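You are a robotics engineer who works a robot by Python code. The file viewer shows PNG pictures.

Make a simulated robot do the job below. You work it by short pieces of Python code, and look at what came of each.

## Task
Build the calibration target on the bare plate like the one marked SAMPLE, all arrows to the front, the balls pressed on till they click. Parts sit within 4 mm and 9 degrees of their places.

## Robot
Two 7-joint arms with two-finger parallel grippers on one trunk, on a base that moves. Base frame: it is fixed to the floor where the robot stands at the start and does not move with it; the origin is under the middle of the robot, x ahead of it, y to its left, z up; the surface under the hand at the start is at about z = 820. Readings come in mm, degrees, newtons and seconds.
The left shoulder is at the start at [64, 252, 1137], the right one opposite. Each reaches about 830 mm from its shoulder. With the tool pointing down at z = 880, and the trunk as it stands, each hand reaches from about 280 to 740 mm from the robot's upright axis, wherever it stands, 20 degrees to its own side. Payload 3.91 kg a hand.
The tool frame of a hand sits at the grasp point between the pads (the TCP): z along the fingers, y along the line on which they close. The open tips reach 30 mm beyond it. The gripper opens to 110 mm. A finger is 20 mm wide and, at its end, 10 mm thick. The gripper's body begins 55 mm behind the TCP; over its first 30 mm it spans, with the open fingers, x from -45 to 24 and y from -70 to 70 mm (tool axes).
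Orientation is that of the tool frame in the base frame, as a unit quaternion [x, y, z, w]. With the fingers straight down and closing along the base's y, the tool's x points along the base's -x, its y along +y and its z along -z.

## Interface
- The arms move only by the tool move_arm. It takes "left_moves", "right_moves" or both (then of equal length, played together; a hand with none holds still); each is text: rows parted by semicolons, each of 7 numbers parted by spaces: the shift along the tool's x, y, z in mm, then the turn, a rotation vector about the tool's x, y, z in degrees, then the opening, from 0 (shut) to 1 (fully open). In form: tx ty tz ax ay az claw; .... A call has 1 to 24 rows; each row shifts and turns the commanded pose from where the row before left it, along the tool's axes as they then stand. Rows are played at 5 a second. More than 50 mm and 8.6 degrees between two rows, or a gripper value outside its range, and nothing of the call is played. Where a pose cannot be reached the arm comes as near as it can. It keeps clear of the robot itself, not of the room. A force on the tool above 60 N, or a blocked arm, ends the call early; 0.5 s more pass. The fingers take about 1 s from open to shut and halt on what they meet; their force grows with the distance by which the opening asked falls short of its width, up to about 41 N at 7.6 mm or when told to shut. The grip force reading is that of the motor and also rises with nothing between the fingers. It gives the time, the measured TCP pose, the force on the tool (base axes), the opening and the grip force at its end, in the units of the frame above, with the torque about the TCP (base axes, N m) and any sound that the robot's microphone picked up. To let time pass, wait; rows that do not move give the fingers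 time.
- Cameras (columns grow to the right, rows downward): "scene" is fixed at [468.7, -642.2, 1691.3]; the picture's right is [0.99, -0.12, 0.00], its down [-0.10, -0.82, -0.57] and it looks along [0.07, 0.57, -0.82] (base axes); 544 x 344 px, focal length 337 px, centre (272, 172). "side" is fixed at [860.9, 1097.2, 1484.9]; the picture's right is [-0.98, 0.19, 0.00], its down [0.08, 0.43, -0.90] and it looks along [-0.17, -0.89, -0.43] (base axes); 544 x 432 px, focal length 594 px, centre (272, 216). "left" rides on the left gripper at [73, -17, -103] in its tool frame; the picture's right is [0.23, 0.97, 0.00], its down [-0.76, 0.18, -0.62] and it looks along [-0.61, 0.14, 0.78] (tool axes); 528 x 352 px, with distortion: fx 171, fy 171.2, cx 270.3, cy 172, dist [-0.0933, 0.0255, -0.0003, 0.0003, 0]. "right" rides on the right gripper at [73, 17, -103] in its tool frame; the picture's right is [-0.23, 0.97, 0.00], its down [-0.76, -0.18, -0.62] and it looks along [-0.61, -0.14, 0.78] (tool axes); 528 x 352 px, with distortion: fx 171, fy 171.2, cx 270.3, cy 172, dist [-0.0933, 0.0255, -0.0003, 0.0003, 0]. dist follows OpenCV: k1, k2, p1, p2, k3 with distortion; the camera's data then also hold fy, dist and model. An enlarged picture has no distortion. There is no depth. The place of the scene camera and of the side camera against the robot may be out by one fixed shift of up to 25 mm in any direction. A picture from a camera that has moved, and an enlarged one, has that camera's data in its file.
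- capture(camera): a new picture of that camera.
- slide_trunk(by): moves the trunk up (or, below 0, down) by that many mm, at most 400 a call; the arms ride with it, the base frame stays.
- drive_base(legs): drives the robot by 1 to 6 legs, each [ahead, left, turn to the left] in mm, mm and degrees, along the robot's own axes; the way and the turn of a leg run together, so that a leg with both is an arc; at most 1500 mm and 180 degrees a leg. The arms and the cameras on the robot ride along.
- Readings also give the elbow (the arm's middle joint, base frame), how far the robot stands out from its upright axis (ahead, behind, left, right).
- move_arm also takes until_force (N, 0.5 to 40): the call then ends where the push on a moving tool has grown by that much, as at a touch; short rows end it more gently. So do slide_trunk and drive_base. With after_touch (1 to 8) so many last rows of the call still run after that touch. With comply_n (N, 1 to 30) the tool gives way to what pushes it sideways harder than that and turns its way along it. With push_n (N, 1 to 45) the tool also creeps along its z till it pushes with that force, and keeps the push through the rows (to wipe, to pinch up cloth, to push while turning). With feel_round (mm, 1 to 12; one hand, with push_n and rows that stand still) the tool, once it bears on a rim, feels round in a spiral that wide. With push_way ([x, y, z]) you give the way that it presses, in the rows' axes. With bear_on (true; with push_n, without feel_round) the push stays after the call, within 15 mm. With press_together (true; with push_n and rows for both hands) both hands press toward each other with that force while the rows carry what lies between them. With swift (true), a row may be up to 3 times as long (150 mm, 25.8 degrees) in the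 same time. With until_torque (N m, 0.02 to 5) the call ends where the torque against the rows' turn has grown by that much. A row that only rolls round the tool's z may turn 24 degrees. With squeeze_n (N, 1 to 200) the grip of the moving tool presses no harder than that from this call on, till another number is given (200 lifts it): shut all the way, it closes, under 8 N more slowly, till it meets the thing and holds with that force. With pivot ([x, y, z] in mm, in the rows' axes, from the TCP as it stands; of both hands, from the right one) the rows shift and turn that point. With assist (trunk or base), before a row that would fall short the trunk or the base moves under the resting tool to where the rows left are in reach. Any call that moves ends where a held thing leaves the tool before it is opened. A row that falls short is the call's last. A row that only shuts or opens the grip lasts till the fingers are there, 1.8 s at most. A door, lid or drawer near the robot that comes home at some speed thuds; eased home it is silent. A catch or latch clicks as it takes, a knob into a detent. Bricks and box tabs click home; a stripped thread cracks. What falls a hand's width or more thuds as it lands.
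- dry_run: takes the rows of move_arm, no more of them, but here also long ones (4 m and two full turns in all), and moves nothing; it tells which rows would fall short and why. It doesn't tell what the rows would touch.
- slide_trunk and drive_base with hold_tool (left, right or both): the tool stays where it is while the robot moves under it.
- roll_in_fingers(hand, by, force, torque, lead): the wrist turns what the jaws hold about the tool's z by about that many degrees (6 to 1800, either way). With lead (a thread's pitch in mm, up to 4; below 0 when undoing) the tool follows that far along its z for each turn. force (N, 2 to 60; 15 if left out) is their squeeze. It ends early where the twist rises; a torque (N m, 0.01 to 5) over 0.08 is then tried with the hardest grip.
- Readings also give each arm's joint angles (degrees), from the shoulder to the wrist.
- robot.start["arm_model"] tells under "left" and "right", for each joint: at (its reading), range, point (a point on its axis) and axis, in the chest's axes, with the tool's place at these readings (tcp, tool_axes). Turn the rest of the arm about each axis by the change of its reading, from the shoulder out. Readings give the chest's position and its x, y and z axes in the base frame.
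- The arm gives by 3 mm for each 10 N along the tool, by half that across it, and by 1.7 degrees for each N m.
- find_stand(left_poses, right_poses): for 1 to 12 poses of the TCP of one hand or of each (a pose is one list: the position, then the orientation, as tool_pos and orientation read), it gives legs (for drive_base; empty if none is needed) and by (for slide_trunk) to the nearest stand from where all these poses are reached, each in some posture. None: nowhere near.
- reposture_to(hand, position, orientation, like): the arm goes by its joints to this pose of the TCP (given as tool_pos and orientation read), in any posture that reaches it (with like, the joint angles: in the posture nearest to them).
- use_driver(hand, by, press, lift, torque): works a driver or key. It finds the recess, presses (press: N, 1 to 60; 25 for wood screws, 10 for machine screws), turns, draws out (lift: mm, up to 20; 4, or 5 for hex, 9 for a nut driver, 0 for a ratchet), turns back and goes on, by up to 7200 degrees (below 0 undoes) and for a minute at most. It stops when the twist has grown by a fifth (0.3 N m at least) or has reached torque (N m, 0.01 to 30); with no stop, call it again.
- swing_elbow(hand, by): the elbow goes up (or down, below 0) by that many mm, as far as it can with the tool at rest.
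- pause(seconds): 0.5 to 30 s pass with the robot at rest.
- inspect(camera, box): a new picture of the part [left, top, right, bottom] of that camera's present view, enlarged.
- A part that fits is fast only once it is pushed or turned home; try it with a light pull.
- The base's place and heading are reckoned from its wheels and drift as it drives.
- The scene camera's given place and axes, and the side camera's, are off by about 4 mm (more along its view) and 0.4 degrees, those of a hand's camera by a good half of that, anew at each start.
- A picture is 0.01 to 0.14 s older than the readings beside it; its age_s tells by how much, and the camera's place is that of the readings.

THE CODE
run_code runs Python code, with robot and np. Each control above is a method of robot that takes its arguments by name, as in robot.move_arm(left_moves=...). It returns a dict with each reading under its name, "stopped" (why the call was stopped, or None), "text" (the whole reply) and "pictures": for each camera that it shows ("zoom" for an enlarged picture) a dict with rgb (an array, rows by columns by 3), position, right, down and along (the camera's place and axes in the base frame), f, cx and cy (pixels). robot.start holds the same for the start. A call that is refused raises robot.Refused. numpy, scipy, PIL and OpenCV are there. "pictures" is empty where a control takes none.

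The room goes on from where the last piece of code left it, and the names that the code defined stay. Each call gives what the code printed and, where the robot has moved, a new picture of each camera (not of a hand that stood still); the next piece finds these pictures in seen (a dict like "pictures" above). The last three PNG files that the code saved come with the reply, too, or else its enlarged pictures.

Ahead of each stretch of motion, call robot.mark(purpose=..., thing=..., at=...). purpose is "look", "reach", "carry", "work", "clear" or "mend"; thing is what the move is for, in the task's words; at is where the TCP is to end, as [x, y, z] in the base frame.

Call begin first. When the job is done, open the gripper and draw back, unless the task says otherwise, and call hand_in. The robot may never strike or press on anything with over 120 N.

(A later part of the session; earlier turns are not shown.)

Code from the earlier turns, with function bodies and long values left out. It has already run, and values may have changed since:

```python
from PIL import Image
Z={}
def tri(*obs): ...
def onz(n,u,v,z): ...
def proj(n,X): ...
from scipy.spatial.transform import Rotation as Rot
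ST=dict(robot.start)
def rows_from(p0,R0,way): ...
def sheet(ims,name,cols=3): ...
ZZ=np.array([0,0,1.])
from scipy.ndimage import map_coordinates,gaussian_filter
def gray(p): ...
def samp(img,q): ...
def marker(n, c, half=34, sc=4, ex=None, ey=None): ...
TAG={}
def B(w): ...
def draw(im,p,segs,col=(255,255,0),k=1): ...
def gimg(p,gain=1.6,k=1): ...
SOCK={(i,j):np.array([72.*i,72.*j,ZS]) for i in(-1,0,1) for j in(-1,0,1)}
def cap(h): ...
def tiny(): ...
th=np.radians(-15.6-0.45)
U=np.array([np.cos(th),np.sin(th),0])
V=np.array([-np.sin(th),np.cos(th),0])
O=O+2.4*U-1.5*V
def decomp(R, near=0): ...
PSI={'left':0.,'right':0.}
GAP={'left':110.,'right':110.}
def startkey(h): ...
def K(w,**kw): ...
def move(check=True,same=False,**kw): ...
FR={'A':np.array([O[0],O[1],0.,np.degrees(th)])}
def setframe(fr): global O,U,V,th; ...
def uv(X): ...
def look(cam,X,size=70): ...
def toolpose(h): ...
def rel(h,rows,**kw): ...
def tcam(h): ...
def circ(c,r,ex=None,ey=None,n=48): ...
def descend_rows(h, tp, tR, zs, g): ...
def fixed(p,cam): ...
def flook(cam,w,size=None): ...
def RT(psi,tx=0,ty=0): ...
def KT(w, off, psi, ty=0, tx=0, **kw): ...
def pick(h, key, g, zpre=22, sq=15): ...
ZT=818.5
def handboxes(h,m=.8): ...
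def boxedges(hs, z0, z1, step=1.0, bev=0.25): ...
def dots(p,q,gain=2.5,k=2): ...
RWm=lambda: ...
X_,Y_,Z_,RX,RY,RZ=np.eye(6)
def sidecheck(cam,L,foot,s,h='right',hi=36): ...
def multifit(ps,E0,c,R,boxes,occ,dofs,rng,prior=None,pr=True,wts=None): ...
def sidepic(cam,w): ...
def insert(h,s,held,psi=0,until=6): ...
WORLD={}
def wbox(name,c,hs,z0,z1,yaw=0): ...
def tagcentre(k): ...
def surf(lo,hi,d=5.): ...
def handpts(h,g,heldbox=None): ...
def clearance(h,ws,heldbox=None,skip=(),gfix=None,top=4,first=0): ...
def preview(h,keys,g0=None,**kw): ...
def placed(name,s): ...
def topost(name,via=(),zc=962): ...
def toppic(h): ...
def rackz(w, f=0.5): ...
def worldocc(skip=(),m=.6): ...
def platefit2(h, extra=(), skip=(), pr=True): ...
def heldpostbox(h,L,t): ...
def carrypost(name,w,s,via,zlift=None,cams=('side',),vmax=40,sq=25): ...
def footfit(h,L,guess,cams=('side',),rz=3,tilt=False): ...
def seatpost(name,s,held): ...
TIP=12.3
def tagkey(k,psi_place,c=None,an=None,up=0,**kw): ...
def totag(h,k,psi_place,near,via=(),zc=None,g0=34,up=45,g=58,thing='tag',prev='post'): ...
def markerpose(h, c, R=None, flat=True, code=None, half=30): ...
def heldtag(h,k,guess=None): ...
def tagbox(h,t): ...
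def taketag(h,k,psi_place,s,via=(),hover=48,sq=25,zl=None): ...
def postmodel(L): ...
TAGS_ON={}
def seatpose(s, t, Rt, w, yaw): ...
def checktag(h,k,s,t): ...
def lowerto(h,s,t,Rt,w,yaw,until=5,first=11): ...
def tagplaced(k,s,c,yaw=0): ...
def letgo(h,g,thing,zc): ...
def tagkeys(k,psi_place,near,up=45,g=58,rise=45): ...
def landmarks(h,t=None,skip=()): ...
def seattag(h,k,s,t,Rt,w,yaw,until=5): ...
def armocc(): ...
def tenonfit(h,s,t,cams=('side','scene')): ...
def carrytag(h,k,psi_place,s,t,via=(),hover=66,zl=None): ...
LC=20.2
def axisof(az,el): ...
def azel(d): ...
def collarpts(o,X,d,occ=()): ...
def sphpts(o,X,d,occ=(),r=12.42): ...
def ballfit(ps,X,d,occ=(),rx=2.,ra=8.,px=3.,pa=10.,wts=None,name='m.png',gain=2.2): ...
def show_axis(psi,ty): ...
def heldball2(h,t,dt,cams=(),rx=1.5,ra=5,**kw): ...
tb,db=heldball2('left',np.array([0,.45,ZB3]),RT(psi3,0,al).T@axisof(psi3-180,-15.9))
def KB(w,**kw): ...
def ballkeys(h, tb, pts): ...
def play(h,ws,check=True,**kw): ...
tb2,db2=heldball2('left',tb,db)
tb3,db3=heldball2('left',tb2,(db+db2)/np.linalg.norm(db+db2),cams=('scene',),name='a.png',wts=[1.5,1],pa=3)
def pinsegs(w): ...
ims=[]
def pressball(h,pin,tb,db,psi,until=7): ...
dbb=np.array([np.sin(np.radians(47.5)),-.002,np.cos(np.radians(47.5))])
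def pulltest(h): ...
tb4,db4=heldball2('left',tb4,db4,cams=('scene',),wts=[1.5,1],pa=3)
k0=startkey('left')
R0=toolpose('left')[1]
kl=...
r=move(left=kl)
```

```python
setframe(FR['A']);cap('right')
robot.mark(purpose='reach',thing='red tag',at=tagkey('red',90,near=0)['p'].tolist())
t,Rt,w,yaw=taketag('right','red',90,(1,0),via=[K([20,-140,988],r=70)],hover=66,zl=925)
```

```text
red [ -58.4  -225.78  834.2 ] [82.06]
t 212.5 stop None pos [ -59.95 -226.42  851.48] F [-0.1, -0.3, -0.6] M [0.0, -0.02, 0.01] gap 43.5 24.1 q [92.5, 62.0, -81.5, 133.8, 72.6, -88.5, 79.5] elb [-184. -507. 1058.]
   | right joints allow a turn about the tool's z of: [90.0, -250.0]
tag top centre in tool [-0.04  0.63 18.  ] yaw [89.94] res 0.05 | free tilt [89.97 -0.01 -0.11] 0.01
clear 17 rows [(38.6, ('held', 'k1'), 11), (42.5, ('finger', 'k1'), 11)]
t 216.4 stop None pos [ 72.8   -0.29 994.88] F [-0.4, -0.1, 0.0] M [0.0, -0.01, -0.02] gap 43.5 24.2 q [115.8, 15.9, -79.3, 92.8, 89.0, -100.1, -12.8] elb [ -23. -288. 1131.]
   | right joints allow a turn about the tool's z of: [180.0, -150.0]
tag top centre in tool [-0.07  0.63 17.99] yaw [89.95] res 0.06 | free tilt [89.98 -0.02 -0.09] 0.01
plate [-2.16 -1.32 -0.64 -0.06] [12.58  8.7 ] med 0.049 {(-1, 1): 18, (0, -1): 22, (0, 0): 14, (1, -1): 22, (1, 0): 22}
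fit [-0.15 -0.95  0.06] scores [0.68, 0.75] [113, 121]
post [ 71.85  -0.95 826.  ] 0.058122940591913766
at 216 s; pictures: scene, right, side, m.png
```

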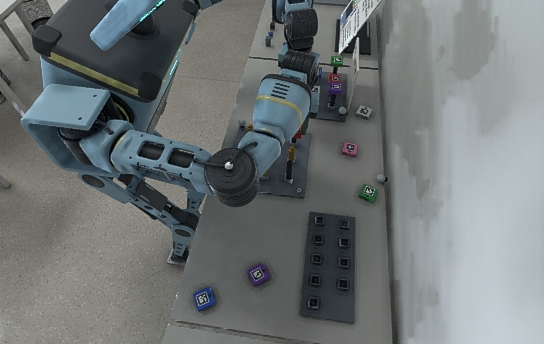

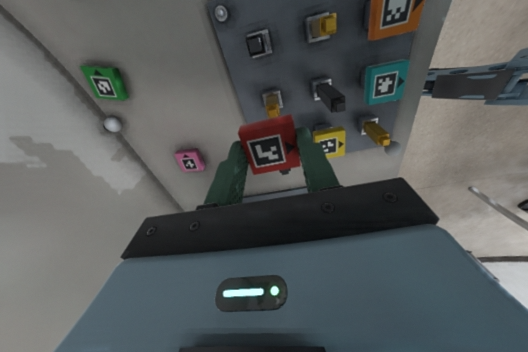

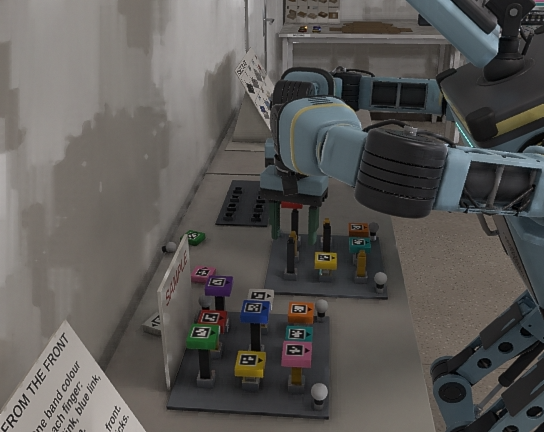

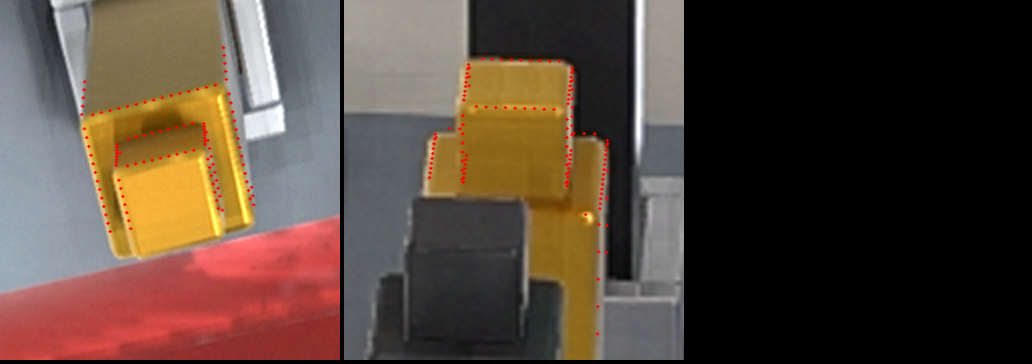

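```python
MO=3.52
def tagcentre(k): a=np.radians(TAG[k][1]);return TAG[k][0]+MO*np.array([np.cos(a),np.sin(a),0])
def heldtag(h,k,guess=None,Rg=None):
    p0,R0=toolpose(h);Rt=R0@(np.diag([-1.,1,-1]) if Rg is None else Rg);g=np.array([0,0,30-TIP]) if guess is None else guess
    flat=Rg is None
    cc,Rr,a,e,p=markerpose(h,p0+R0@g,Rt,flat=flat,code=TAG[k][2],half=26)
    _,_,a2,e2,_=markerpose(h,p0+R0@g,Rt,flat=False,code=TAG[k][2],half=26)
    c=cc+MO*Rr[:,0];t=R0.T@(c-p0);print('tag top centre in tool',t,'yaw',a,'res',round(e,2),'| free tilt',a2,round(e2,2));return t,R0.T@Rr
def tagplaced(k,s,c,yaw=0):
    TAGS_ON[k]=s;wbox(k,c,(22,22),c[2]-15,c[2]);TAG[k]=(np.array([c[0]+MO,c[1],c[2]]),180.+yaw,TAG[k][2])
def taketag(h,k,psi_place,s,via=(),hover=66,sq=25,zl=None):
    cc,Rr,a,e,p=markerpose(h,B(TAG[k][0]),code=TAG[k][2]);c=uv(cc+MO*Rr[:,0]);print(k,c,a)
    key=tagkey(k,psi_place,c=c,an=a[0],near=PSI[h]);r=pick(h,key,58,zpre=20,sq=sq)
    assert 41<ST[h+'_finger_gap']<45 and not r['stopped']
    t,Rt=heldtag(h,k);return carrytag(h,k,psi_place,s,t,via,hover,zl)
t,Rt=heldtag('right','red',t)
c=seattag('right','red',(1,0),t,Rt,[71.9,-.7],0);tiny()
```

```text
tag top centre in tool [-0.07  0.16 17.98] yaw [89.95] res 0.05 | free tilt [89.98 -0.02 -0.1 ] 0.01
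marks {'teal': [-67.23, -0.59, 878.05]}
t 217.5 stop None pos [ 71.69  -0.82 933.82] F [-0.1, -0.4, -0.8] M [-0.01, 0.0, -0.02] gap 43.5 24.1 q [110.7, 16.9, -83.5, 94.1, 84.5, -95.0, -12.8] elb [ -26. -293. 1099.]
   | right joints allow a turn about the tool's z of: [190.0, -160.0]
tag top centre in tool [-0.07  0.16 17.98] yaw [89.95] res 0.06 | free tilt [89.98 -0.03 -0.12] 0.01
plate [ 3.04 -0.66 -0.07  0.19] [12.57  8.7 ] med 0.048 {(-1, 1): 9, (0, -1): 28, (0, 0): 12, (1, -1): 0, (1, 0): 10}
marks moved [[-2.85, -0.02, 0.04]]
shift [  1.81   0.49 -13.93]
t 219.4 stop None pos [ 71.86  -0.69 920.17] F [0.9, 0.8, 2.9] M [0.0, -0.01, 0.02] gap 43.5 24.4 q [109.4, 16.7, -84.3, 93.5, 83.1, -93.9, -13.8] elb [ -28. -290. 1093.]
   | right joints allow a turn about the tool's z of: [190.0, -150.0]
tag top centre in tool [-0.07  0.15 17.98] yaw [89.94] res 0.05 | free tilt [89.97 -0.   -0.11] 0.01
plate [-1.    0.84  0.39 -0.07] [12.6  8.7] med 0.064 {(-1, 1): 16, (0, -1): 23, (0, 0): 7, (1, -1): 14, (1, 0): 13}
tag top at [ 72.78  -0.53 901.97] seat 901.9
at 219 s; pictures: scene, right, side, none.png
```

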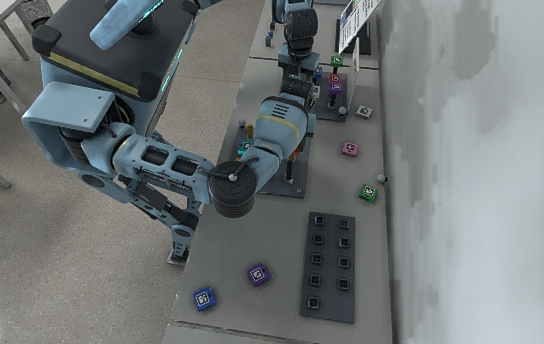

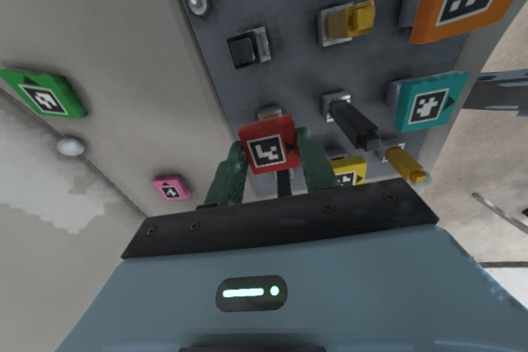

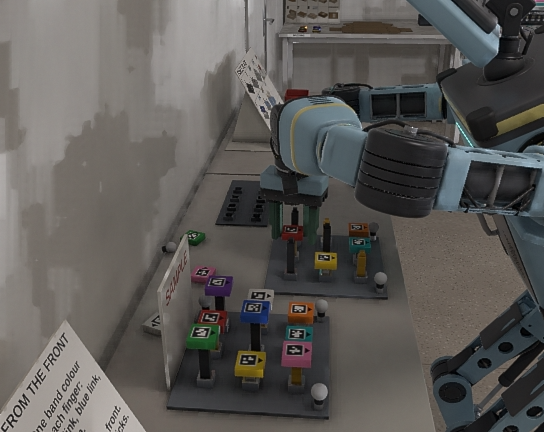

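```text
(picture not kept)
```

```python
tagplaced('red',(1,0),np.array([72.4,-.5,902.]));setframe(FR['A'])
sa=fixed(robot.start['pictures']['scene'],'scene');sb=fixed(robot.start['pictures']['side'],'side');res=[]
for uw in np.arange(366,420,2.):
    A=[]
    for p in(sa,sb):
        g=np.meshgrid(np.arange(-250,250,3.),np.arange(860,1150,3.));P=O+uw*U+g[0][...,None]*V+g[1][...,None]*ZZ
        v=samp(gray(p),proj(p,P.reshape(-1,3))).reshape(g[0].shape);v=gaussian_filter(v,1)-gaussian_filter(v,8);A.append(np.clip(v,-8,8).ravel())
    res.append((round(np.corrcoef(*A)[0,1],2),uw))
print(sorted(res)[::-1][:5])
a=fixed(Z['c10'],'scene');b=fixed(Z['side_sample'],'side');a1=fixed(Z['scene_sample'],'scene')
X,e=tri((a1,443,103),(b,134,12));print('sign near top',uv(X),e)
X,e=tri((a,247,30),(b,79,130));print('sign far top',uv(X),e)
print('sign near foot',uv(onz(fixed(Z['c8'],'scene'),166,180,B([0,0,ZT])[2])))
a=flook('scene',[350,-29,831]);b=sidepic('side',[350,-29,831])
X2,d2=ballfit([a,b],B([350.3,-28.7,831]),axisof(0,-18),ra=14,pa=25,px=5);X2,d2=ballfit([a,b],X2,d2,ra=6,pa=25,px=5);W2=uv(X2);AZ2=azel(d2)
pw=flook('scene',[303,250,833]);cc=B([303,251,833.4]);i,Q=marker(pw,cc);P=np.array([uv(onz(pw,*q,cc[2])) for q in Q]);e=P[0]+P[1]-P[2]-P[3];print(i,P.mean(0),np.degrees(np.arctan2(e[1],e[0])))
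TAG['white']=(P.mean(0),np.degrees(np.arctan2(e[1],e[0])),i)
```

```text
[(np.float64(0.46), np.float64(366.0)), (np.float64(0.44), np.float64(378.0)), (np.float64(0.43), np.float64(368.0)), (np.float64(0.42), np.float64(380.0)), (np.float64(0.42), np.float64(376.0))]
sign near top [ 242.11  244.   1008.86] [0.5317637541383129, 0.5317637541382227]
sign far top [ 243.11  415.19 1009.35] [0.9837354154400834, 0.9837354154400755]
sign near foot [246.44 241.94 818.5 ]
ball [350.42 -28.74 831.  ] axis az/el [  6.4 -16.7] change [ 0.11 -0.07  0.   -5.6  -2.91] score 0.78
ball [350.41 -28.81 830.93] axis az/el [  6.8 -16.6] change [-0.03 -0.07 -0.07 -0.3  -0.15] score 0.78
0111011100011100 [302.08 252.33 833.4 ] 68.55524877420335
at 219 s; pictures: m.png
```

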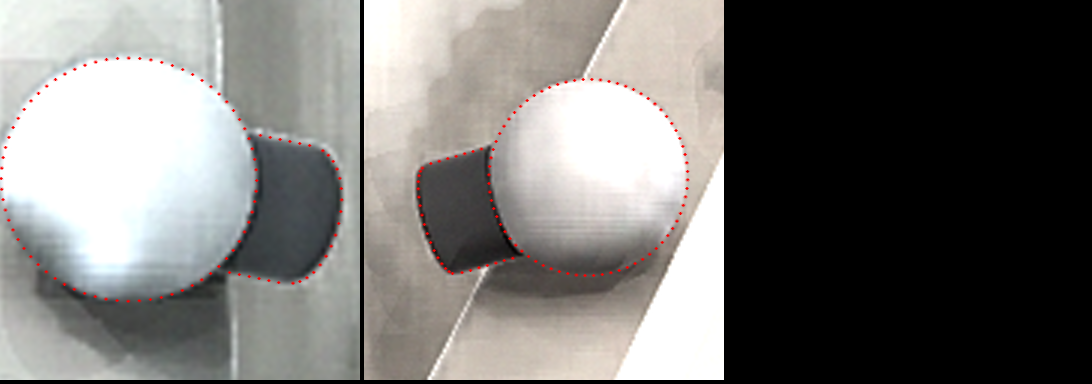

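```python
wbox('wall',(474,0),(100,1500),0,2000);wbox('sign',(243.5,329.5),(4,88),ZT,1010);cw=tagcentre('white');wbox('white',cw,(22,22),ZT,833.5,TAG['white'][1])
psi2=AZ2[0]+180;al2=38;ZB2=22.9
k0=startkey('right');GAP['right']=56
reach=[dict(k0,p=k0['p']+[0,0,55],r=25,g=56),KT(W2,[0,0,150],psi2,al2,g=38,r=45),KT(W2,[0,0,62],psi2,al2,g=38,v=28)]
print(preview('right',reach+[KT(W2,[0,0,ZB2],psi2,al2,g=38)],skip=('ball2',),top=7))
move(check='only',right=reach+[KT(W2,[0,0,ZB2],psi2,al2,g=38,r=0),KT(W2+[-5,0,20],[0,0,ZB2],psi2,al2),KT([170,-100,880],[0,0,ZB2],140,-20),KT([108,-112,880],[0,0,ZB2],135,-35.4),KT([108,-112,858],[0,0,ZB2],135,-35.4,g=38)]);GAP['right']=0;tiny()
```

```text
clear 20 rows [(0.7, ('finger', 'table'), 19), (5.0, ('finger', 'red'), 0), (5.4, ('finger', 'green'), 19), (7.4, ('camera', 'wall'), 19), (8.0, ('finger', 'wall'), 19), (18.4, ('finger', 'k3'), 0), (19.4, ('finger', 'y1'), 0)]
0.7
32 rows: every row is in reach
at 219 s; pictures: scene, side, none.png
```

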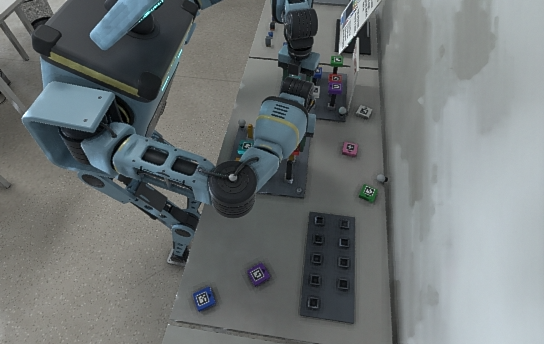

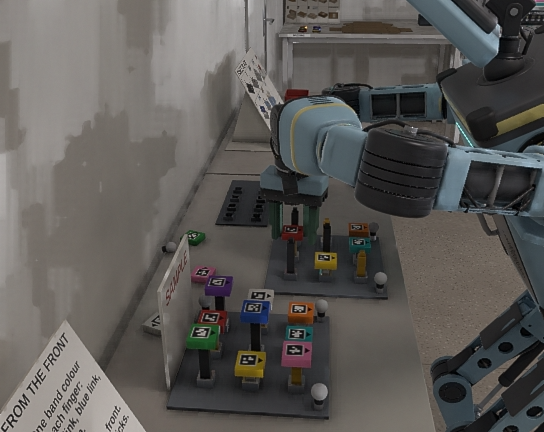

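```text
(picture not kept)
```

```python
up=letgo('right',55,'red tag',978)
reach=[up,KT(W2,[0,0,150],psi2,al2,g=34,r=45),KT(W2,[0,0,58],psi2,al2,g=34,v=26)]
assert preview('right',reach,top=5)>3.5
robot.mark(purpose='mend',thing='fallen ball',at=KT(W2,[0,0,ZB2],psi2,al2)['p'].tolist())
r=move(right=reach)
lm=landmarks('right');print({k:(v-TAG[k][0]).round(2) for k,v in lm.items()})
p=look('right',B(W2),60);Xl,dl=ballfit([p],B(W2),axisof(*AZ2),occ=handboxes('right'),rx=3,px=4,pa=5,gain=2)
p0,R0=toolpose('right');print(R0.T@(Xl-p0),decomp(R0,186))
```

```text
clear 20 rows [(4.5, ('finger', 'red'), 0), (10.1, ('finger', 'ball2'), 19), (16.4, ('finger', 'green'), 19), (18.9, ('finger', 'y1'), 0), (19.0, ('finger', 'k3'), 0)]
t 224.4 stop None pos [315.93 -32.99 876.28] F [0.1, -0.1, -1.0] M [0.02, -0.01, -0.02] gap 34.2 0.0 q [110.5, 9.4, -99.2, 57.1, 58.4, -52.3, -123.9] elb [ -21. -251. 1089.]
   | right joints allow a turn about the tool's z of: [340.0, -50.0]
{}
ball [349.64 -31.93 830.54] axis az/el [  6.6 -16. ] change [-1.6  -2.79 -0.39  0.34 -0.55] score 0.87
[-1.98 -0.13 58.49] [186.41  -0.38  38.18]
at 224 s; pictures: scene, right, side, m.png
```

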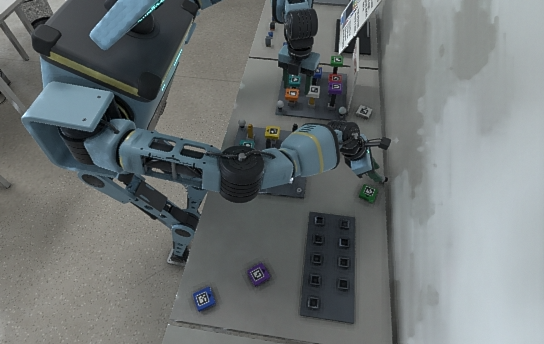

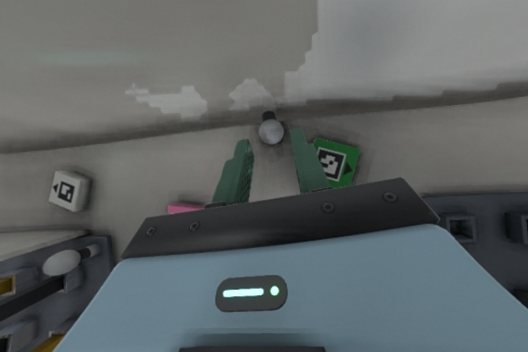

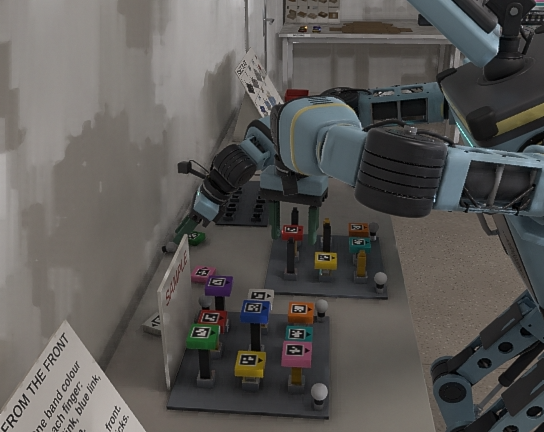

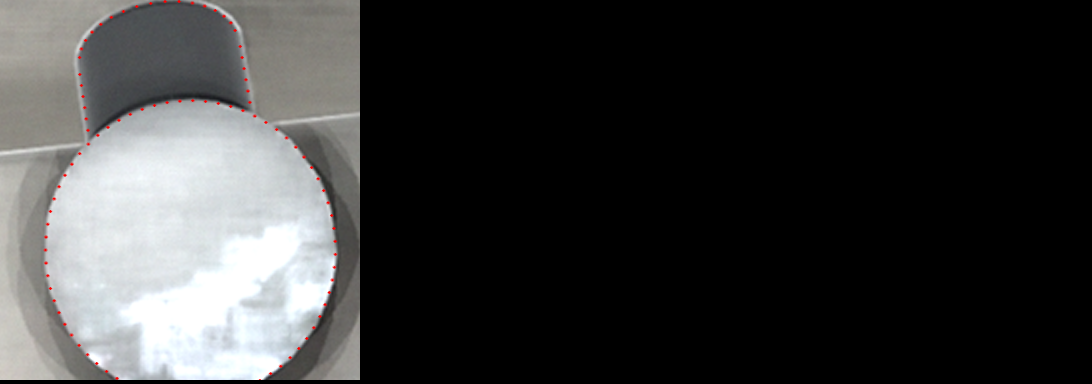

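```python
psi2=azel(dl)[0]+180
r=pick('right',KT(uv(Xl),[0,.15,ZB2],psi2,al2),34,zpre=18,sq=15)
tb,db=heldball2('right',np.array([0,.15,ZB2]),RT(psi2,0,al2).T@axisof(psi2-180,-16.4))
setframe(FR['A']);p0,R0=toolpose('right');w0=uv(p0+R0@tb);typ=-35.6
pts=[([w0[0]-10,w0[1],852],dict(psi=psi2,ty=al2,r=12,v=14)),([285,-32,856],dict(psi=psi2-4,ty=25,r=30,v=26)),([165,-95,872],dict(psi=145,ty=-20,r=40,v=26)),([108,-112,881],dict(psi=135,ty=typ,g=0,v=20))]
ws=ballkeys('right',tb,pts);clearance('right',ws,heldbox=([-12,-12,10],[18,12,43]),skip=('ball2','table'),gfix=25,top=7,first=1)
```

```text
t 226.8 stop None pos [335.32 -30.2  847.58] F [-0.6, -0.5, 0.5] M [0.02, 0.0, -0.01] gap 23.7 12.7 q [106.7, 4.1, -98.0, 44.1, 60.9, -47.2, -131.7] elb [ -28. -220. 1068.]
   | right joints allow a turn about the tool's z of: [340.0, -40.0]
ball [349.75 -32.   830.68] axis az/el [  6.5 -16.7] change [0.35 0.   0.56 0.34 0.54] score 0.88
in tool [ 0.62  0.09 22.67] [0.576 0.008 0.817]
clear 17 rows [(0.8, ('held', 'wall'), 1), (4.9, ('held', 'pinBR'), 14), (10.1, ('finger', 'green'), 3), (12.0, ('held', 'green'), 4), (12.6, ('camera', 'wall'), 1), (13.8, ('finger', 'wall'), 1), (19.6, ('finger', 'pinBR'), 14)]
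at 227 s; pictures: scene, right, side, m.png
```

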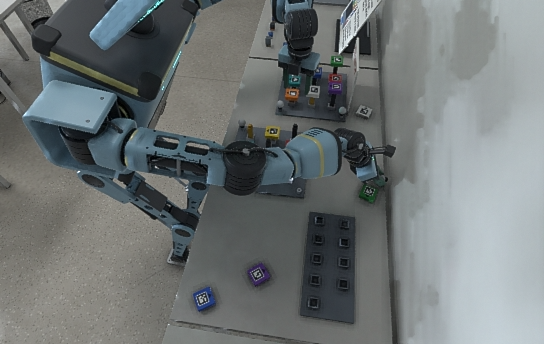

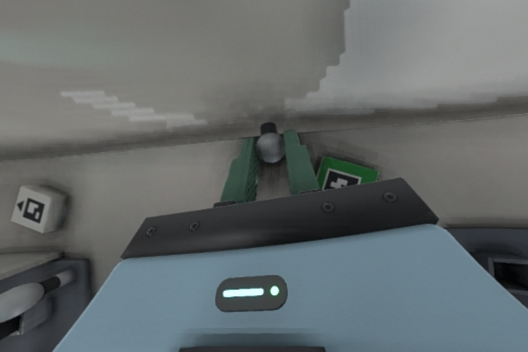

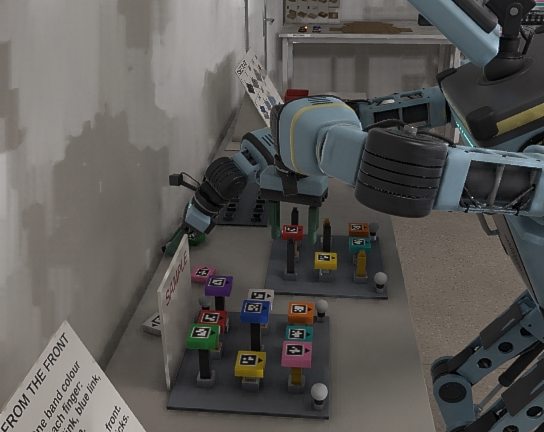

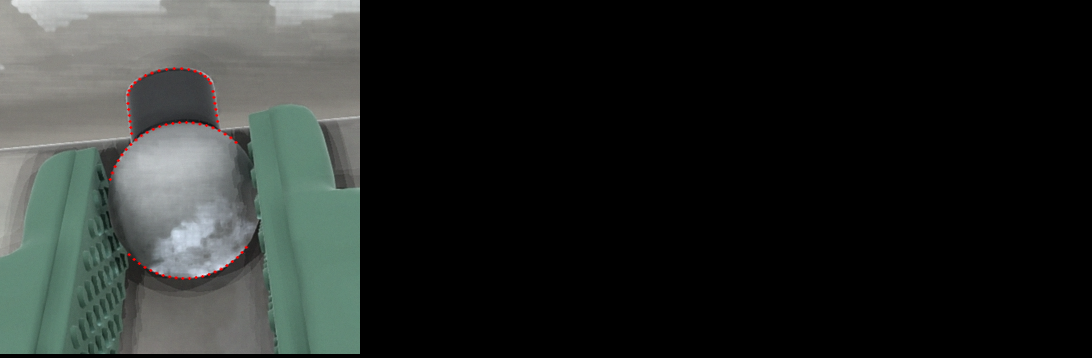

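```python
pts[0]=([w0[0]-18,w0[1]+2,853],dict(psi=psi2,ty=al2,r=12,v=14));pts[1][0][1]=-29
ws=ballkeys('right',tb,pts);clearance('right',ws,heldbox=([-12,-12,10],[18,12,43]),skip=('ball2','table','wall'),gfix=25,top=4,first=1)
robot.mark(purpose='mend',thing='fallen ball',at=(B([108,-112,858.2])-RT(135,0,typ)@tb).tolist())
r=play('right',ws);assert not r['stopped']
del WORLD['ball2']
platefit2('right');lm=landmarks('right');print({k:(v-TAG[k][0]).round(2) for k,v in lm.items()})
tb2,db2=heldball2('right',tb,db,name='a.png',pa=3)
ims=[]
for p,k in((look('right',B([108,-112,850]),50),2),(flook('scene',[108,-112,855]),5),(sidepic('side',[108,-112,855]),5)):
    im=draw(gimg(p,1.8,k),p,pinsegs([108,-112]),k=k);m=(proj(p,B([108,-112,852]))*k).astype(int);ims.append(im[max(0,m[1]-300):m[1]+300,max(0,m[0]-180):m[0]+180])
sheet(ims,'m.png',3)
```

```text
clear 17 rows [(4.9, ('held', 'pinBR'), 14), (11.1, ('finger', 'green'), 4), (14.4, ('held', 'green'), 5), (19.6, ('finger', 'pinBR'), 14)]
17 [20.82  8.1 ] every row is in reach
t 230.6 stop None pos [ 117.34 -118.78  898.68] F [0.2, -0.4, -0.3] M [0.02, 0.01, -0.03] gap 23.7 11.8 q [102.4, 30.7, -78.1, 71.2, 112.4, -93.0, -94.4] elb [ -60. -367. 1060.]
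   | right joints allow a turn about the tool's z of: [290.0, -80.0]
plate [ 1.55 -5.53  2.09 -0.23] [12.63  8.7 ] med 0.116 {(-1, -1): 14, (0, -1): 12, (1, -1): 4}
{'orange': array([-6.71,  3.86, -2.33])}
ball [ 106.86 -105.34  879.14] axis az/el [154.1 -88.8] change [ 0.    0.05 -0.08 -0.38  0.29] score 0.82
in tool [ 0.63  0.07 22.76] [0.569 0.007 0.822]
at 231 s; pictures: scene, right, side, a.png, m.png
```

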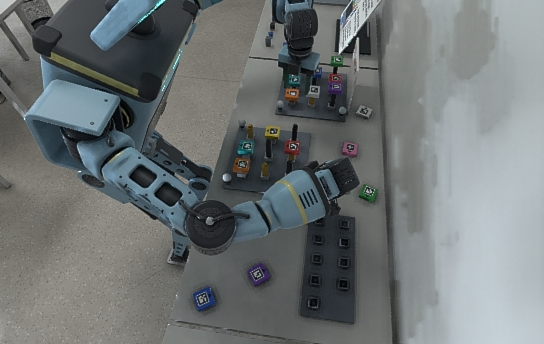

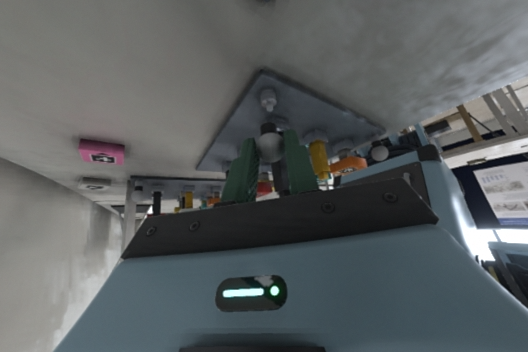

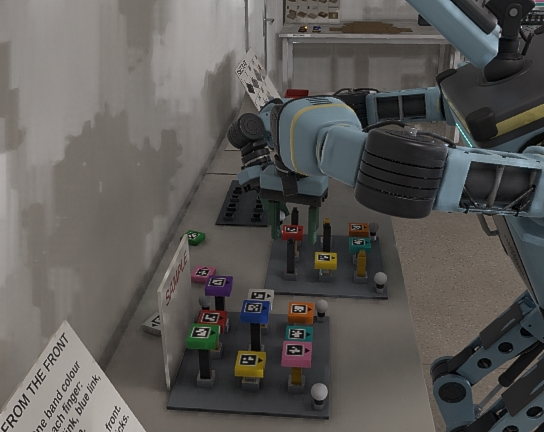

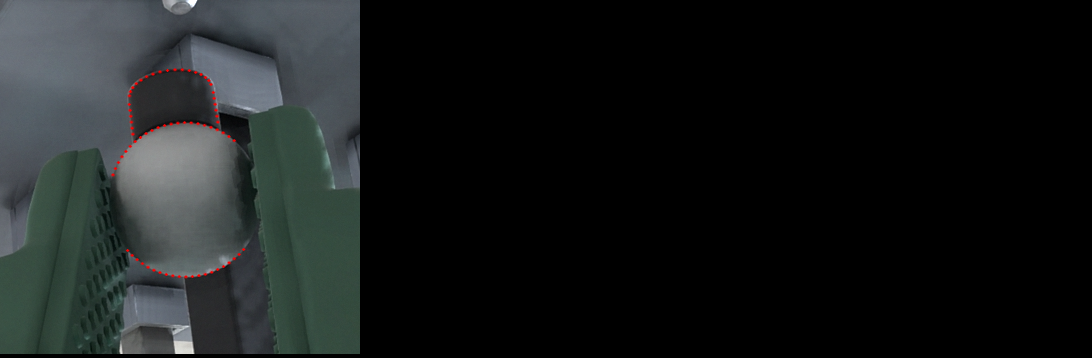

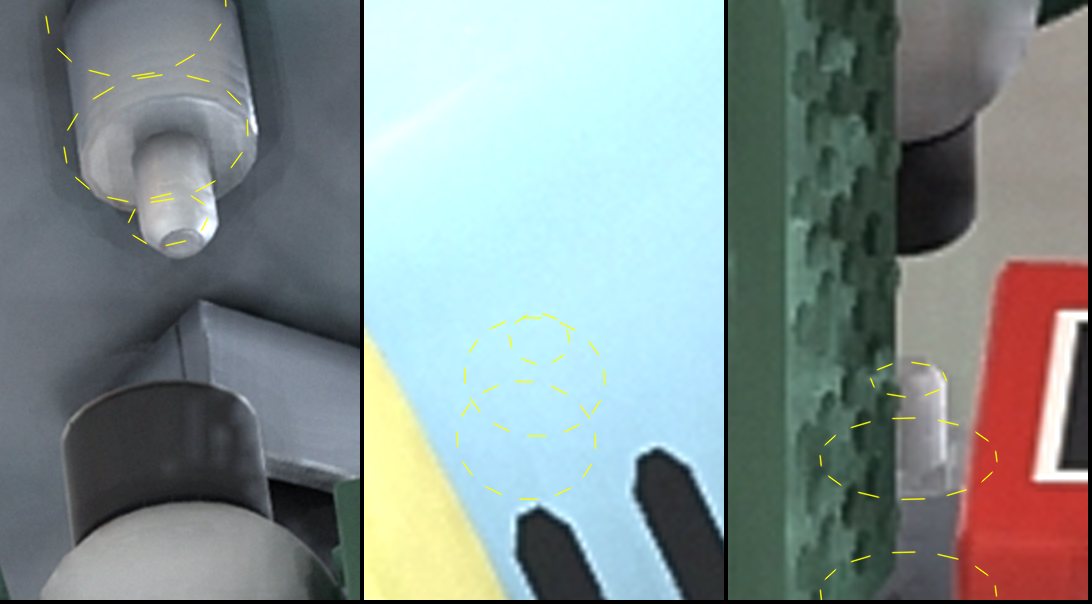

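```python
def cyl_edges(c,r,z0,z1,o,top=True,bot=True):
    # model edges of an upright cylinder (plate frame) as seen from o (plate frame)
    E=[];w=np.asarray(o)[:2]-c;w/=np.linalg.norm(w);n=np.array([-w[1],w[0]])
    for a in np.linspace(0,2*np.pi,32,endpoint=False):
        e=np.array([np.cos(a),np.sin(a)])
        if top: E.append([*(c+e*(r-.15)),z1-.1,-e[1],e[0],0])
        if bot and e@w>.15: E.append([*(c+e*r),z0,-e[1],e[0],0])
    for s in(-1,1):
        for z in np.linspace(z0+1,z1-1,7): E.append([*(c+s*n*r),z,0,0,1])
    return np.array(E)
def platefit3(h,socks,pins=(),extra=(),rng=(3,3,2.5),name='m.png'):
    o=uv(tcam(h)[0]);E=[];bx=[];ps=[]
    for s in socks:
        e=boxedges((12.7,12.7),826,842,step=1.6);e[:,:2]+=SOCK[s][:2];E.append(e);ps.append(look(h,B(SOCK[s]-[0,0,6]),46))
    for s in SOCK: bx.append(([*SOCK[s][:2],834],[12.7,12.7,8]))
    for c in pins:
        c=np.array(c,float);E+=[cyl_edges(c,7,826,838,o),cyl_edges(c,3,838,845,o,top=False)];ps.append(look(h,B([*c,836]),46))
    occ=handboxes(h,1.5)+worldocc(('pinBR','pinFL'),1)+list(extra)
    cc,Rr,qs,x=multifit(ps,np.concatenate(E),O.copy(),RWm(),bx,occ,[X_,Y_,Z_],rng,prior=[3,3,2],wts=[1]*len(socks)+[1.5]*len(pins))
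    setframe([*cc,np.degrees(th)]);sheet([dots(p,q,2.4,1) for p,q in zip(ps,qs)],name,2);return x
setframe(FR['A']);p0,R0=toolpose('right');bb=[(p0+R0@(tb2+5*db2),R0,[16,13,17])]
platefit3('right',[(1,-1),(0,-1),(-1,-1)],[(108,-112)],bb)
p0,R0=toolpose('right');print('ball',uv(p0+R0@tb2),'collar end',uv(p0+R0@(tb2+LC*db2)))
```

```text
fit [-0.48 -3.06  1.1 ] scores [0.59, 0.58, 0.57, 0.57] [95, 179, 169, 103]
ball [ 109.94 -107.6   880.13] collar end [ 109.56 -107.42  859.94]
at 231 s; pictures: m.png
```

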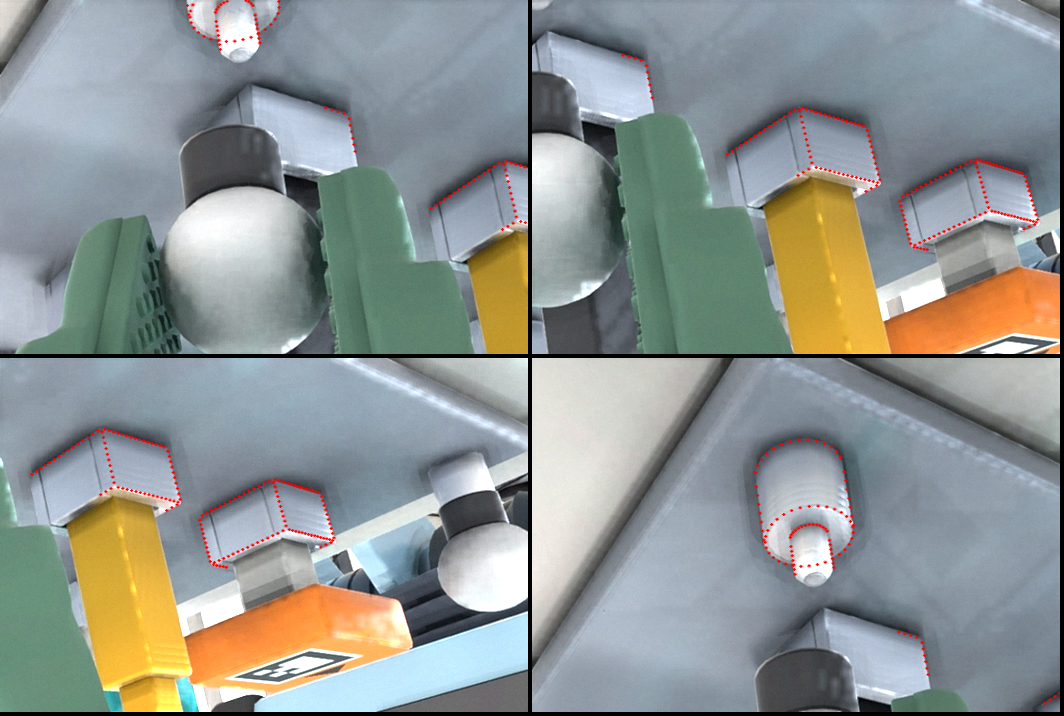

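```python
platefit3('right',[(1,-1),(0,-1),(-1,-1)],[(108,-112)],bb,rng=(1.5,1.5,1.5),name='a.png')
p0,R0=toolpose('right');X=p0+R0@tb2;d=R0@db2;print('ball',uv(X),'collar end',uv(X+LC*d))
p=sidepic('side',uv(X));P=np.r_[sphpts(p['position'],X,d)[0],collarpts(p['position'],X,d)[0]];im=dots(p,proj(p,P),2.6,6);draw(im,p,pinsegs([108,-112]),k=6)
m=(proj(p,X-[0,0,15])*6).astype(int);Image.fromarray(im[m[1]-480:m[1]+520,m[0]-300:m[0]+300]).save('a.png');tiny()
```

```text
fit [ 0.36 -0.26  0.12] scores [0.68, 0.62, 0.6, 0.63] [87, 184, 172, 104]
ball [ 109.58 -107.35  880.01] collar end [ 109.21 -107.16  859.81]
at 231 s; pictures: a.png, none.png
```

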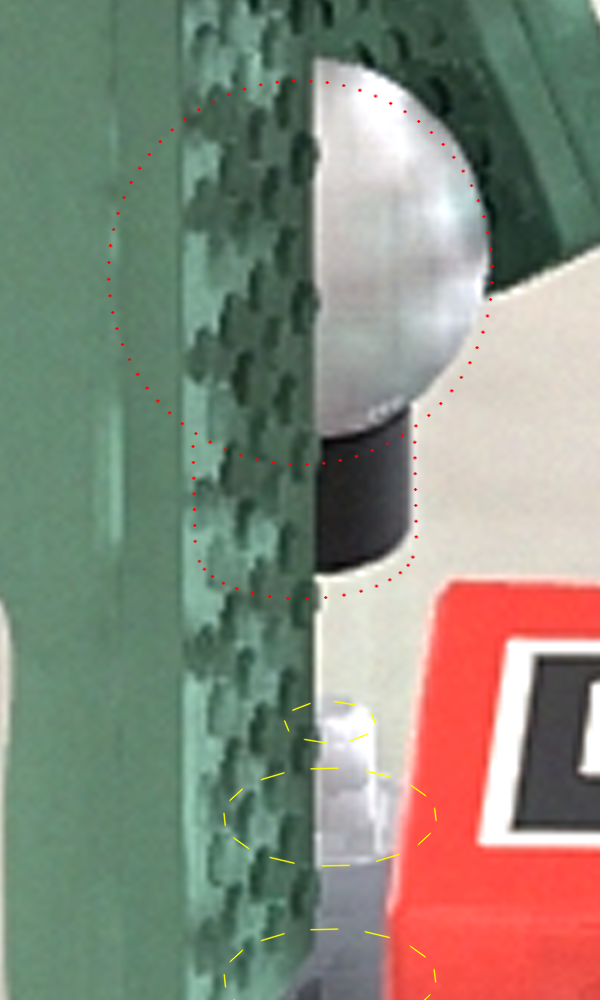

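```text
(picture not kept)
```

```python
setframe([*(O-(.45*U-1.0*V+1.1*ZZ)),np.degrees(th)])
p0,R0=toolpose('right');d=R0@db2;tR=Rot.from_rotvec(np.cross(d,-ZZ)*.7).as_matrix()@R0;tp=B([108,-112,870])-tR@tb2
robot.mark(purpose='work',thing='ball',at=(tp-[0,0,11.8]).tolist())
dz=(p0-tp)[2];r=rel('right',descend_rows('right',tp,tR,[dz*.65,dz*.2,0],0))
p0,R0=toolpose('right');bb=[(p0+R0@(tb2+5*db2),R0,[16,13,17])]
platefit3('right',[(1,-1),(0,-1),(-1,-1)],[(108,-112)],bb,rng=(2.5,2.5,2.5),name='a.png')
tb3,db3=heldball2('right',tb2,db2,name='a.png',pa=3)
X=p0+R0@tb3;d=R0@db3;print('ball',uv(X),'collar end',uv(X+LC*d));ims=[]
for p,k in((look('right',X-[0,0,20],44),2),(sidepic('side',uv(X)),6)):
    P=np.r_[sphpts(p['position'],X,d)[0],collarpts(p['position'],X,d)[0]];im=dots(p,proj(p,P),2.4,k);draw(im,p,pinsegs([108,-112]),k=k)
    m=(proj(p,X-[0,0,14])*k).astype(int);ims.append(im[max(0,m[1]-420):m[1]+400,max(0,m[0]-260):m[0]+260])
sheet(ims,'m.png',2)
```

```text
t 231.5 stop None pos [ 116.84 -119.59  886.16] F [0.6, -0.6, 0.3] M [-0.01, 0.01, -0.01] gap 23.7 12.3 q [101.4, 31.3, -78.3, 72.0, 111.1, -91.9, -94.8] elb [ -62. -369. 1055.]
   | right joints allow a turn about the tool's z of: [290.0, -80.0]
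fit [-0.72 -1.05  0.61] scores [0.57, 0.63, 0.63, 0.58] [49, 150, 150, 66]
ball [ 107.84 -111.35  869.4 ] axis az/el [176.6 -89.8] change [-0.   -0.1   0.05  0.09 -0.13] score 0.8
in tool [ 0.67  0.12 22.67] [0.571 0.007 0.821]
ball [ 107.84 -111.35  869.4 ] collar end [ 107.78 -111.35  849.2 ]
at 232 s; pictures: scene, right, side, a.png, m.png
```

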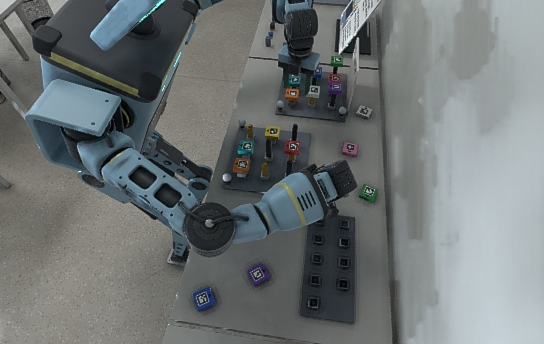

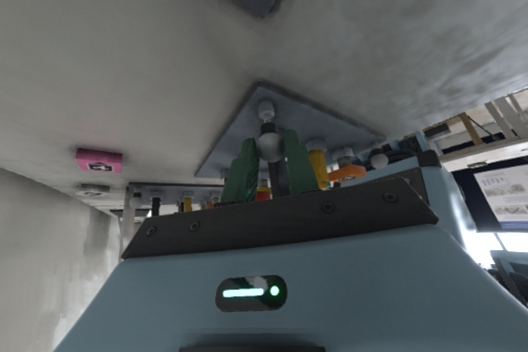

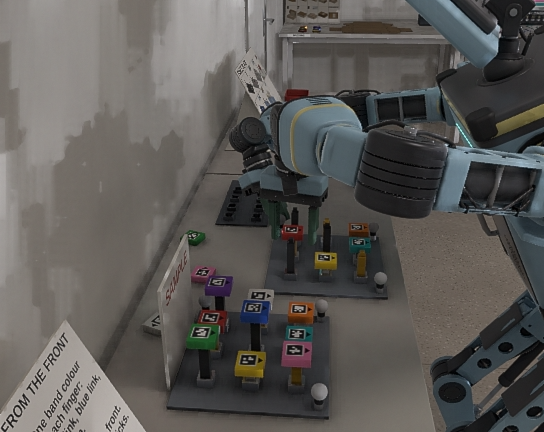

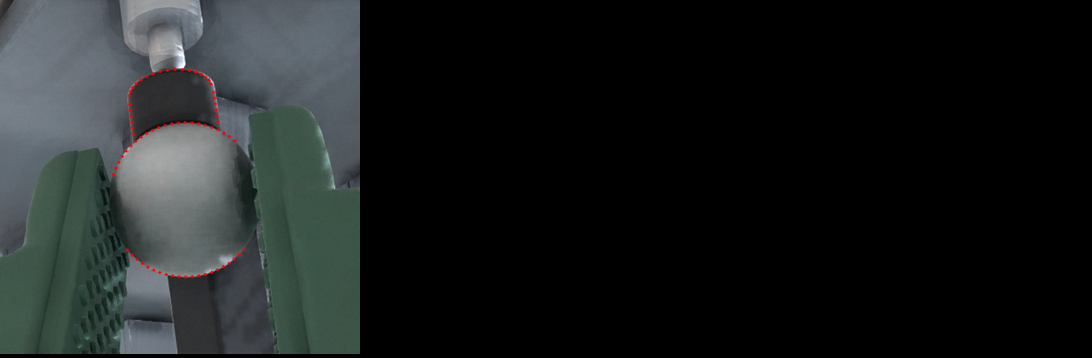

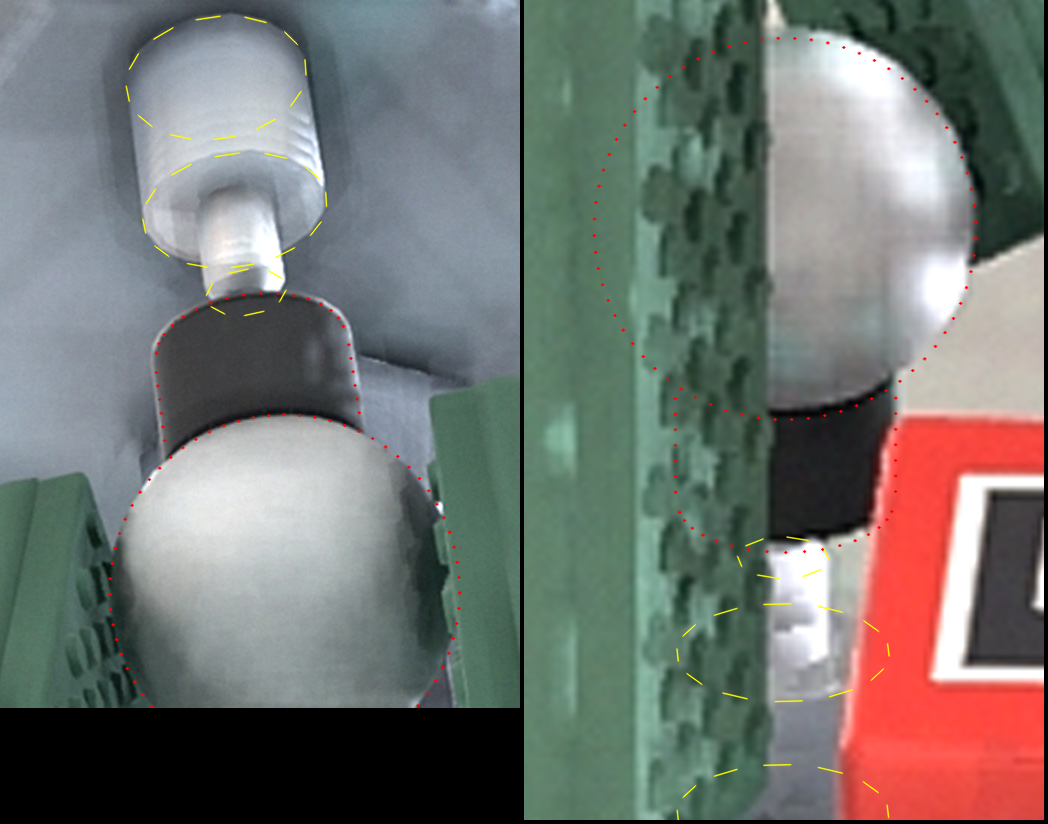

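```python
p0,R0=toolpose('right');tp=p0-.25*V-11.5*ZZ
r=rel('right',descend_rows('right',tp,R0,[9.5,7.5,5.5,3.5,2,.5,-1,-2.2,-3.2,-4],0),until_force=7,squeeze_n=22)
p0,R0=toolpose('right');bb=[(p0+R0@(tb3+5*db3),R0,[16,13,17])]
platefit3('right',[(1,-1),(0,-1),(-1,-1)],[(108,-112)],bb,rng=(2.5,2.5,2.5),name='a.png')
tb4,db4=heldball2('right',tb3,db3,name='a.png',pa=3)
```

```text
t 234.3 stop stopped in row 10 (right hand): the force on the tool changed by as much as was asked; the commanded pose now lies on the row's line, as far along as the tool got pos [ 116.77 -119.08  875.25] F [-0.2, 0.3, -0.2] M [0.02, 0.01, 0.02] gap 23.4 19.7 q [101.2, 31.3, -79.9, 71.5, 111.6, -90.4, -96.1] elb [ -60. -371. 1051.]
   | right joints allow a turn about the tool's z of: [290.0, -70.0]
   | heard: snap
   | stopped in row 10 (right hand): the force on the tool changed by as much as was asked; the commanded pose now lies on the row's line, as far along as the tool got
fit [0.41 1.26 0.34] scores [0.57, 0.63, 0.64, 0.63] [17, 154, 154, 16]
ball [ 107.97 -111.72  857.52] axis az/el [-29.8 -89.8] change [ 0.05 -0.    0.03  0.37 -0.29] score 0.82
in tool [ 0.68  0.07 22.63] [0.578 0.008 0.816]
at 234 s; pictures: scene, right, side, a.png
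```

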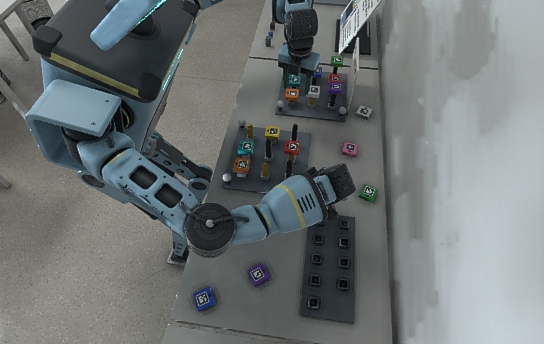

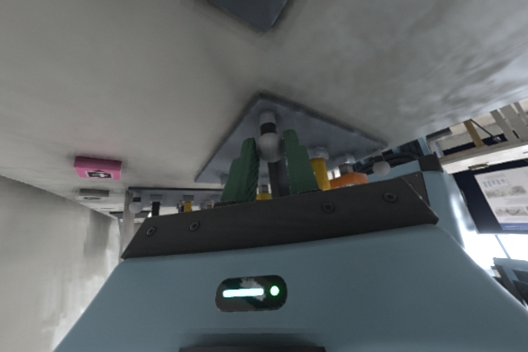

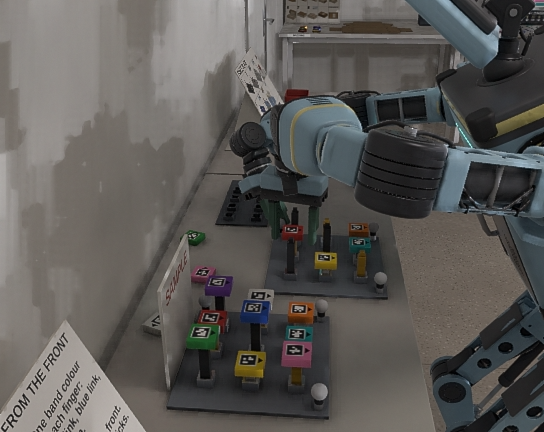

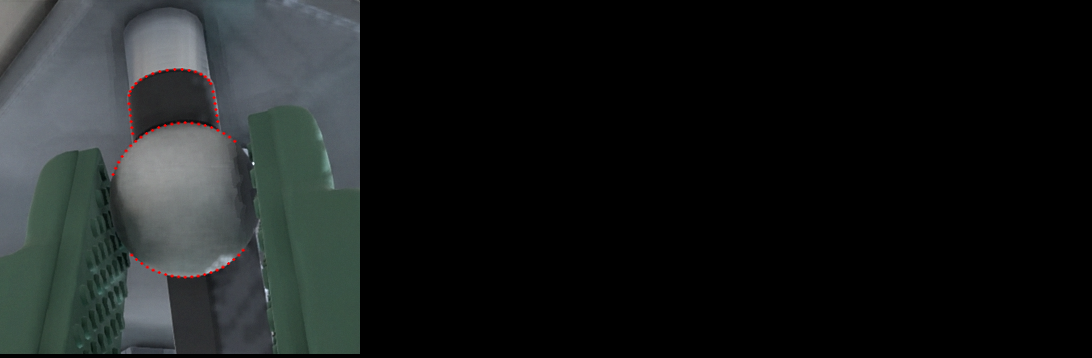

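```python
r=pulltest('right');assert r['stopped'] and 'force' in r['stopped']
p0,R0=toolpose('right');bb=[(p0+R0@(tb4+5*db4),R0,[16,13,17])]
platefit3('right',[(1,-1),(0,-1),(-1,-1)],[(108,-112)],bb,rng=(2.5,2.5,2.5),name='a.png')
tb4,db4=heldball2('right',tb4,db4,name='a.png',pa=3)
del WORLD['pinBR'];wbox('ballBR',(108,-112),(12,12),826,871)
setframe(FR['A']);up=letgo('right',36,'ball',940);k0=startkey('right');R0=toolpose('right')[1];cp=tagcentre('purple')
kr=[dict(k0,p=k0['p']-R0[:,2]*30+[0,0,10],r=18,g=36,v=28),K([110,-220,945],psi=110,ty=-15,r=60),K([cp[0]-78,cp[1],940],psi=38.4,g=58)]
assert preview('right',kr,skip=('ballBR',),top=5)>5
robot.mark(purpose='clear',thing='ball',at=kr[-1]['p'].tolist())
r=move(right=kr);print(uv([*ST['robot x, y, heading'][:2],0]),ST['robot x, y, heading'],ST['stands out'])
```

```text
t 235.7 stop stopped in row 5 (right hand): the force on the tool changed by as much as was asked; the commanded pose now lies on the row's line, as far along as the tool got pos [ 116.36 -120.33  874.91] F [-0.1, 0.2, -0.8] M [-0.04, -0.01, 0.02] gap 23.4 19.6 q [101.2, 31.3, -79.8, 71.5, 111.5, -90.4, -96.1] elb [ -61. -372. 1050.]
   | right joints allow a turn about the tool's z of: [290.0, -70.0]
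   | stopped in row 5 (right hand): the force on the tool changed by as much as was asked; the commanded pose now lies on the row's line, as far along as the tool got
fit [ 0.17 -0.09  0.02] scores [0.56, 0.66, 0.66, 0.6] [11, 148, 148, 15]
ball [ 107.75 -111.57  857.43] axis az/el [ 23.6 -90. ] change [ 0.    0.05 -0.03 -0.13  0.13] score 0.82
in tool [ 0.65  0.05 22.68] [0.576 0.008 0.818]
clear 17 rows [(23.4, ('finger', 'plate'), 0), (30.8, ('finger', 'table'), 0), (33.9, ('finger', 'k1'), 0), (33.9, ('finger', 'sock1-1'), 0), (60.6, ('body', 'k1'), 0)]
t 240.3 stop None pos [ -49.24 -373.    939.28] F [0.5, -0.2, 0.4] M [0.0, -0.02, -0.02] gap 57.6 0.0 q [108.3, 85.5, -81.5, 127.5, 89.3, -90.0, 4.1] elb [-294. -559. 1129.]
   | right joints allow a turn about the tool's z of: [160.0, -170.0]
[-419.08   23.32   -2.32] [132.8, 139.5, -15.5] [542.0, 292.0, 489.0, 650.0]
at 240 s; pictures: scene, right, side, a.png
```

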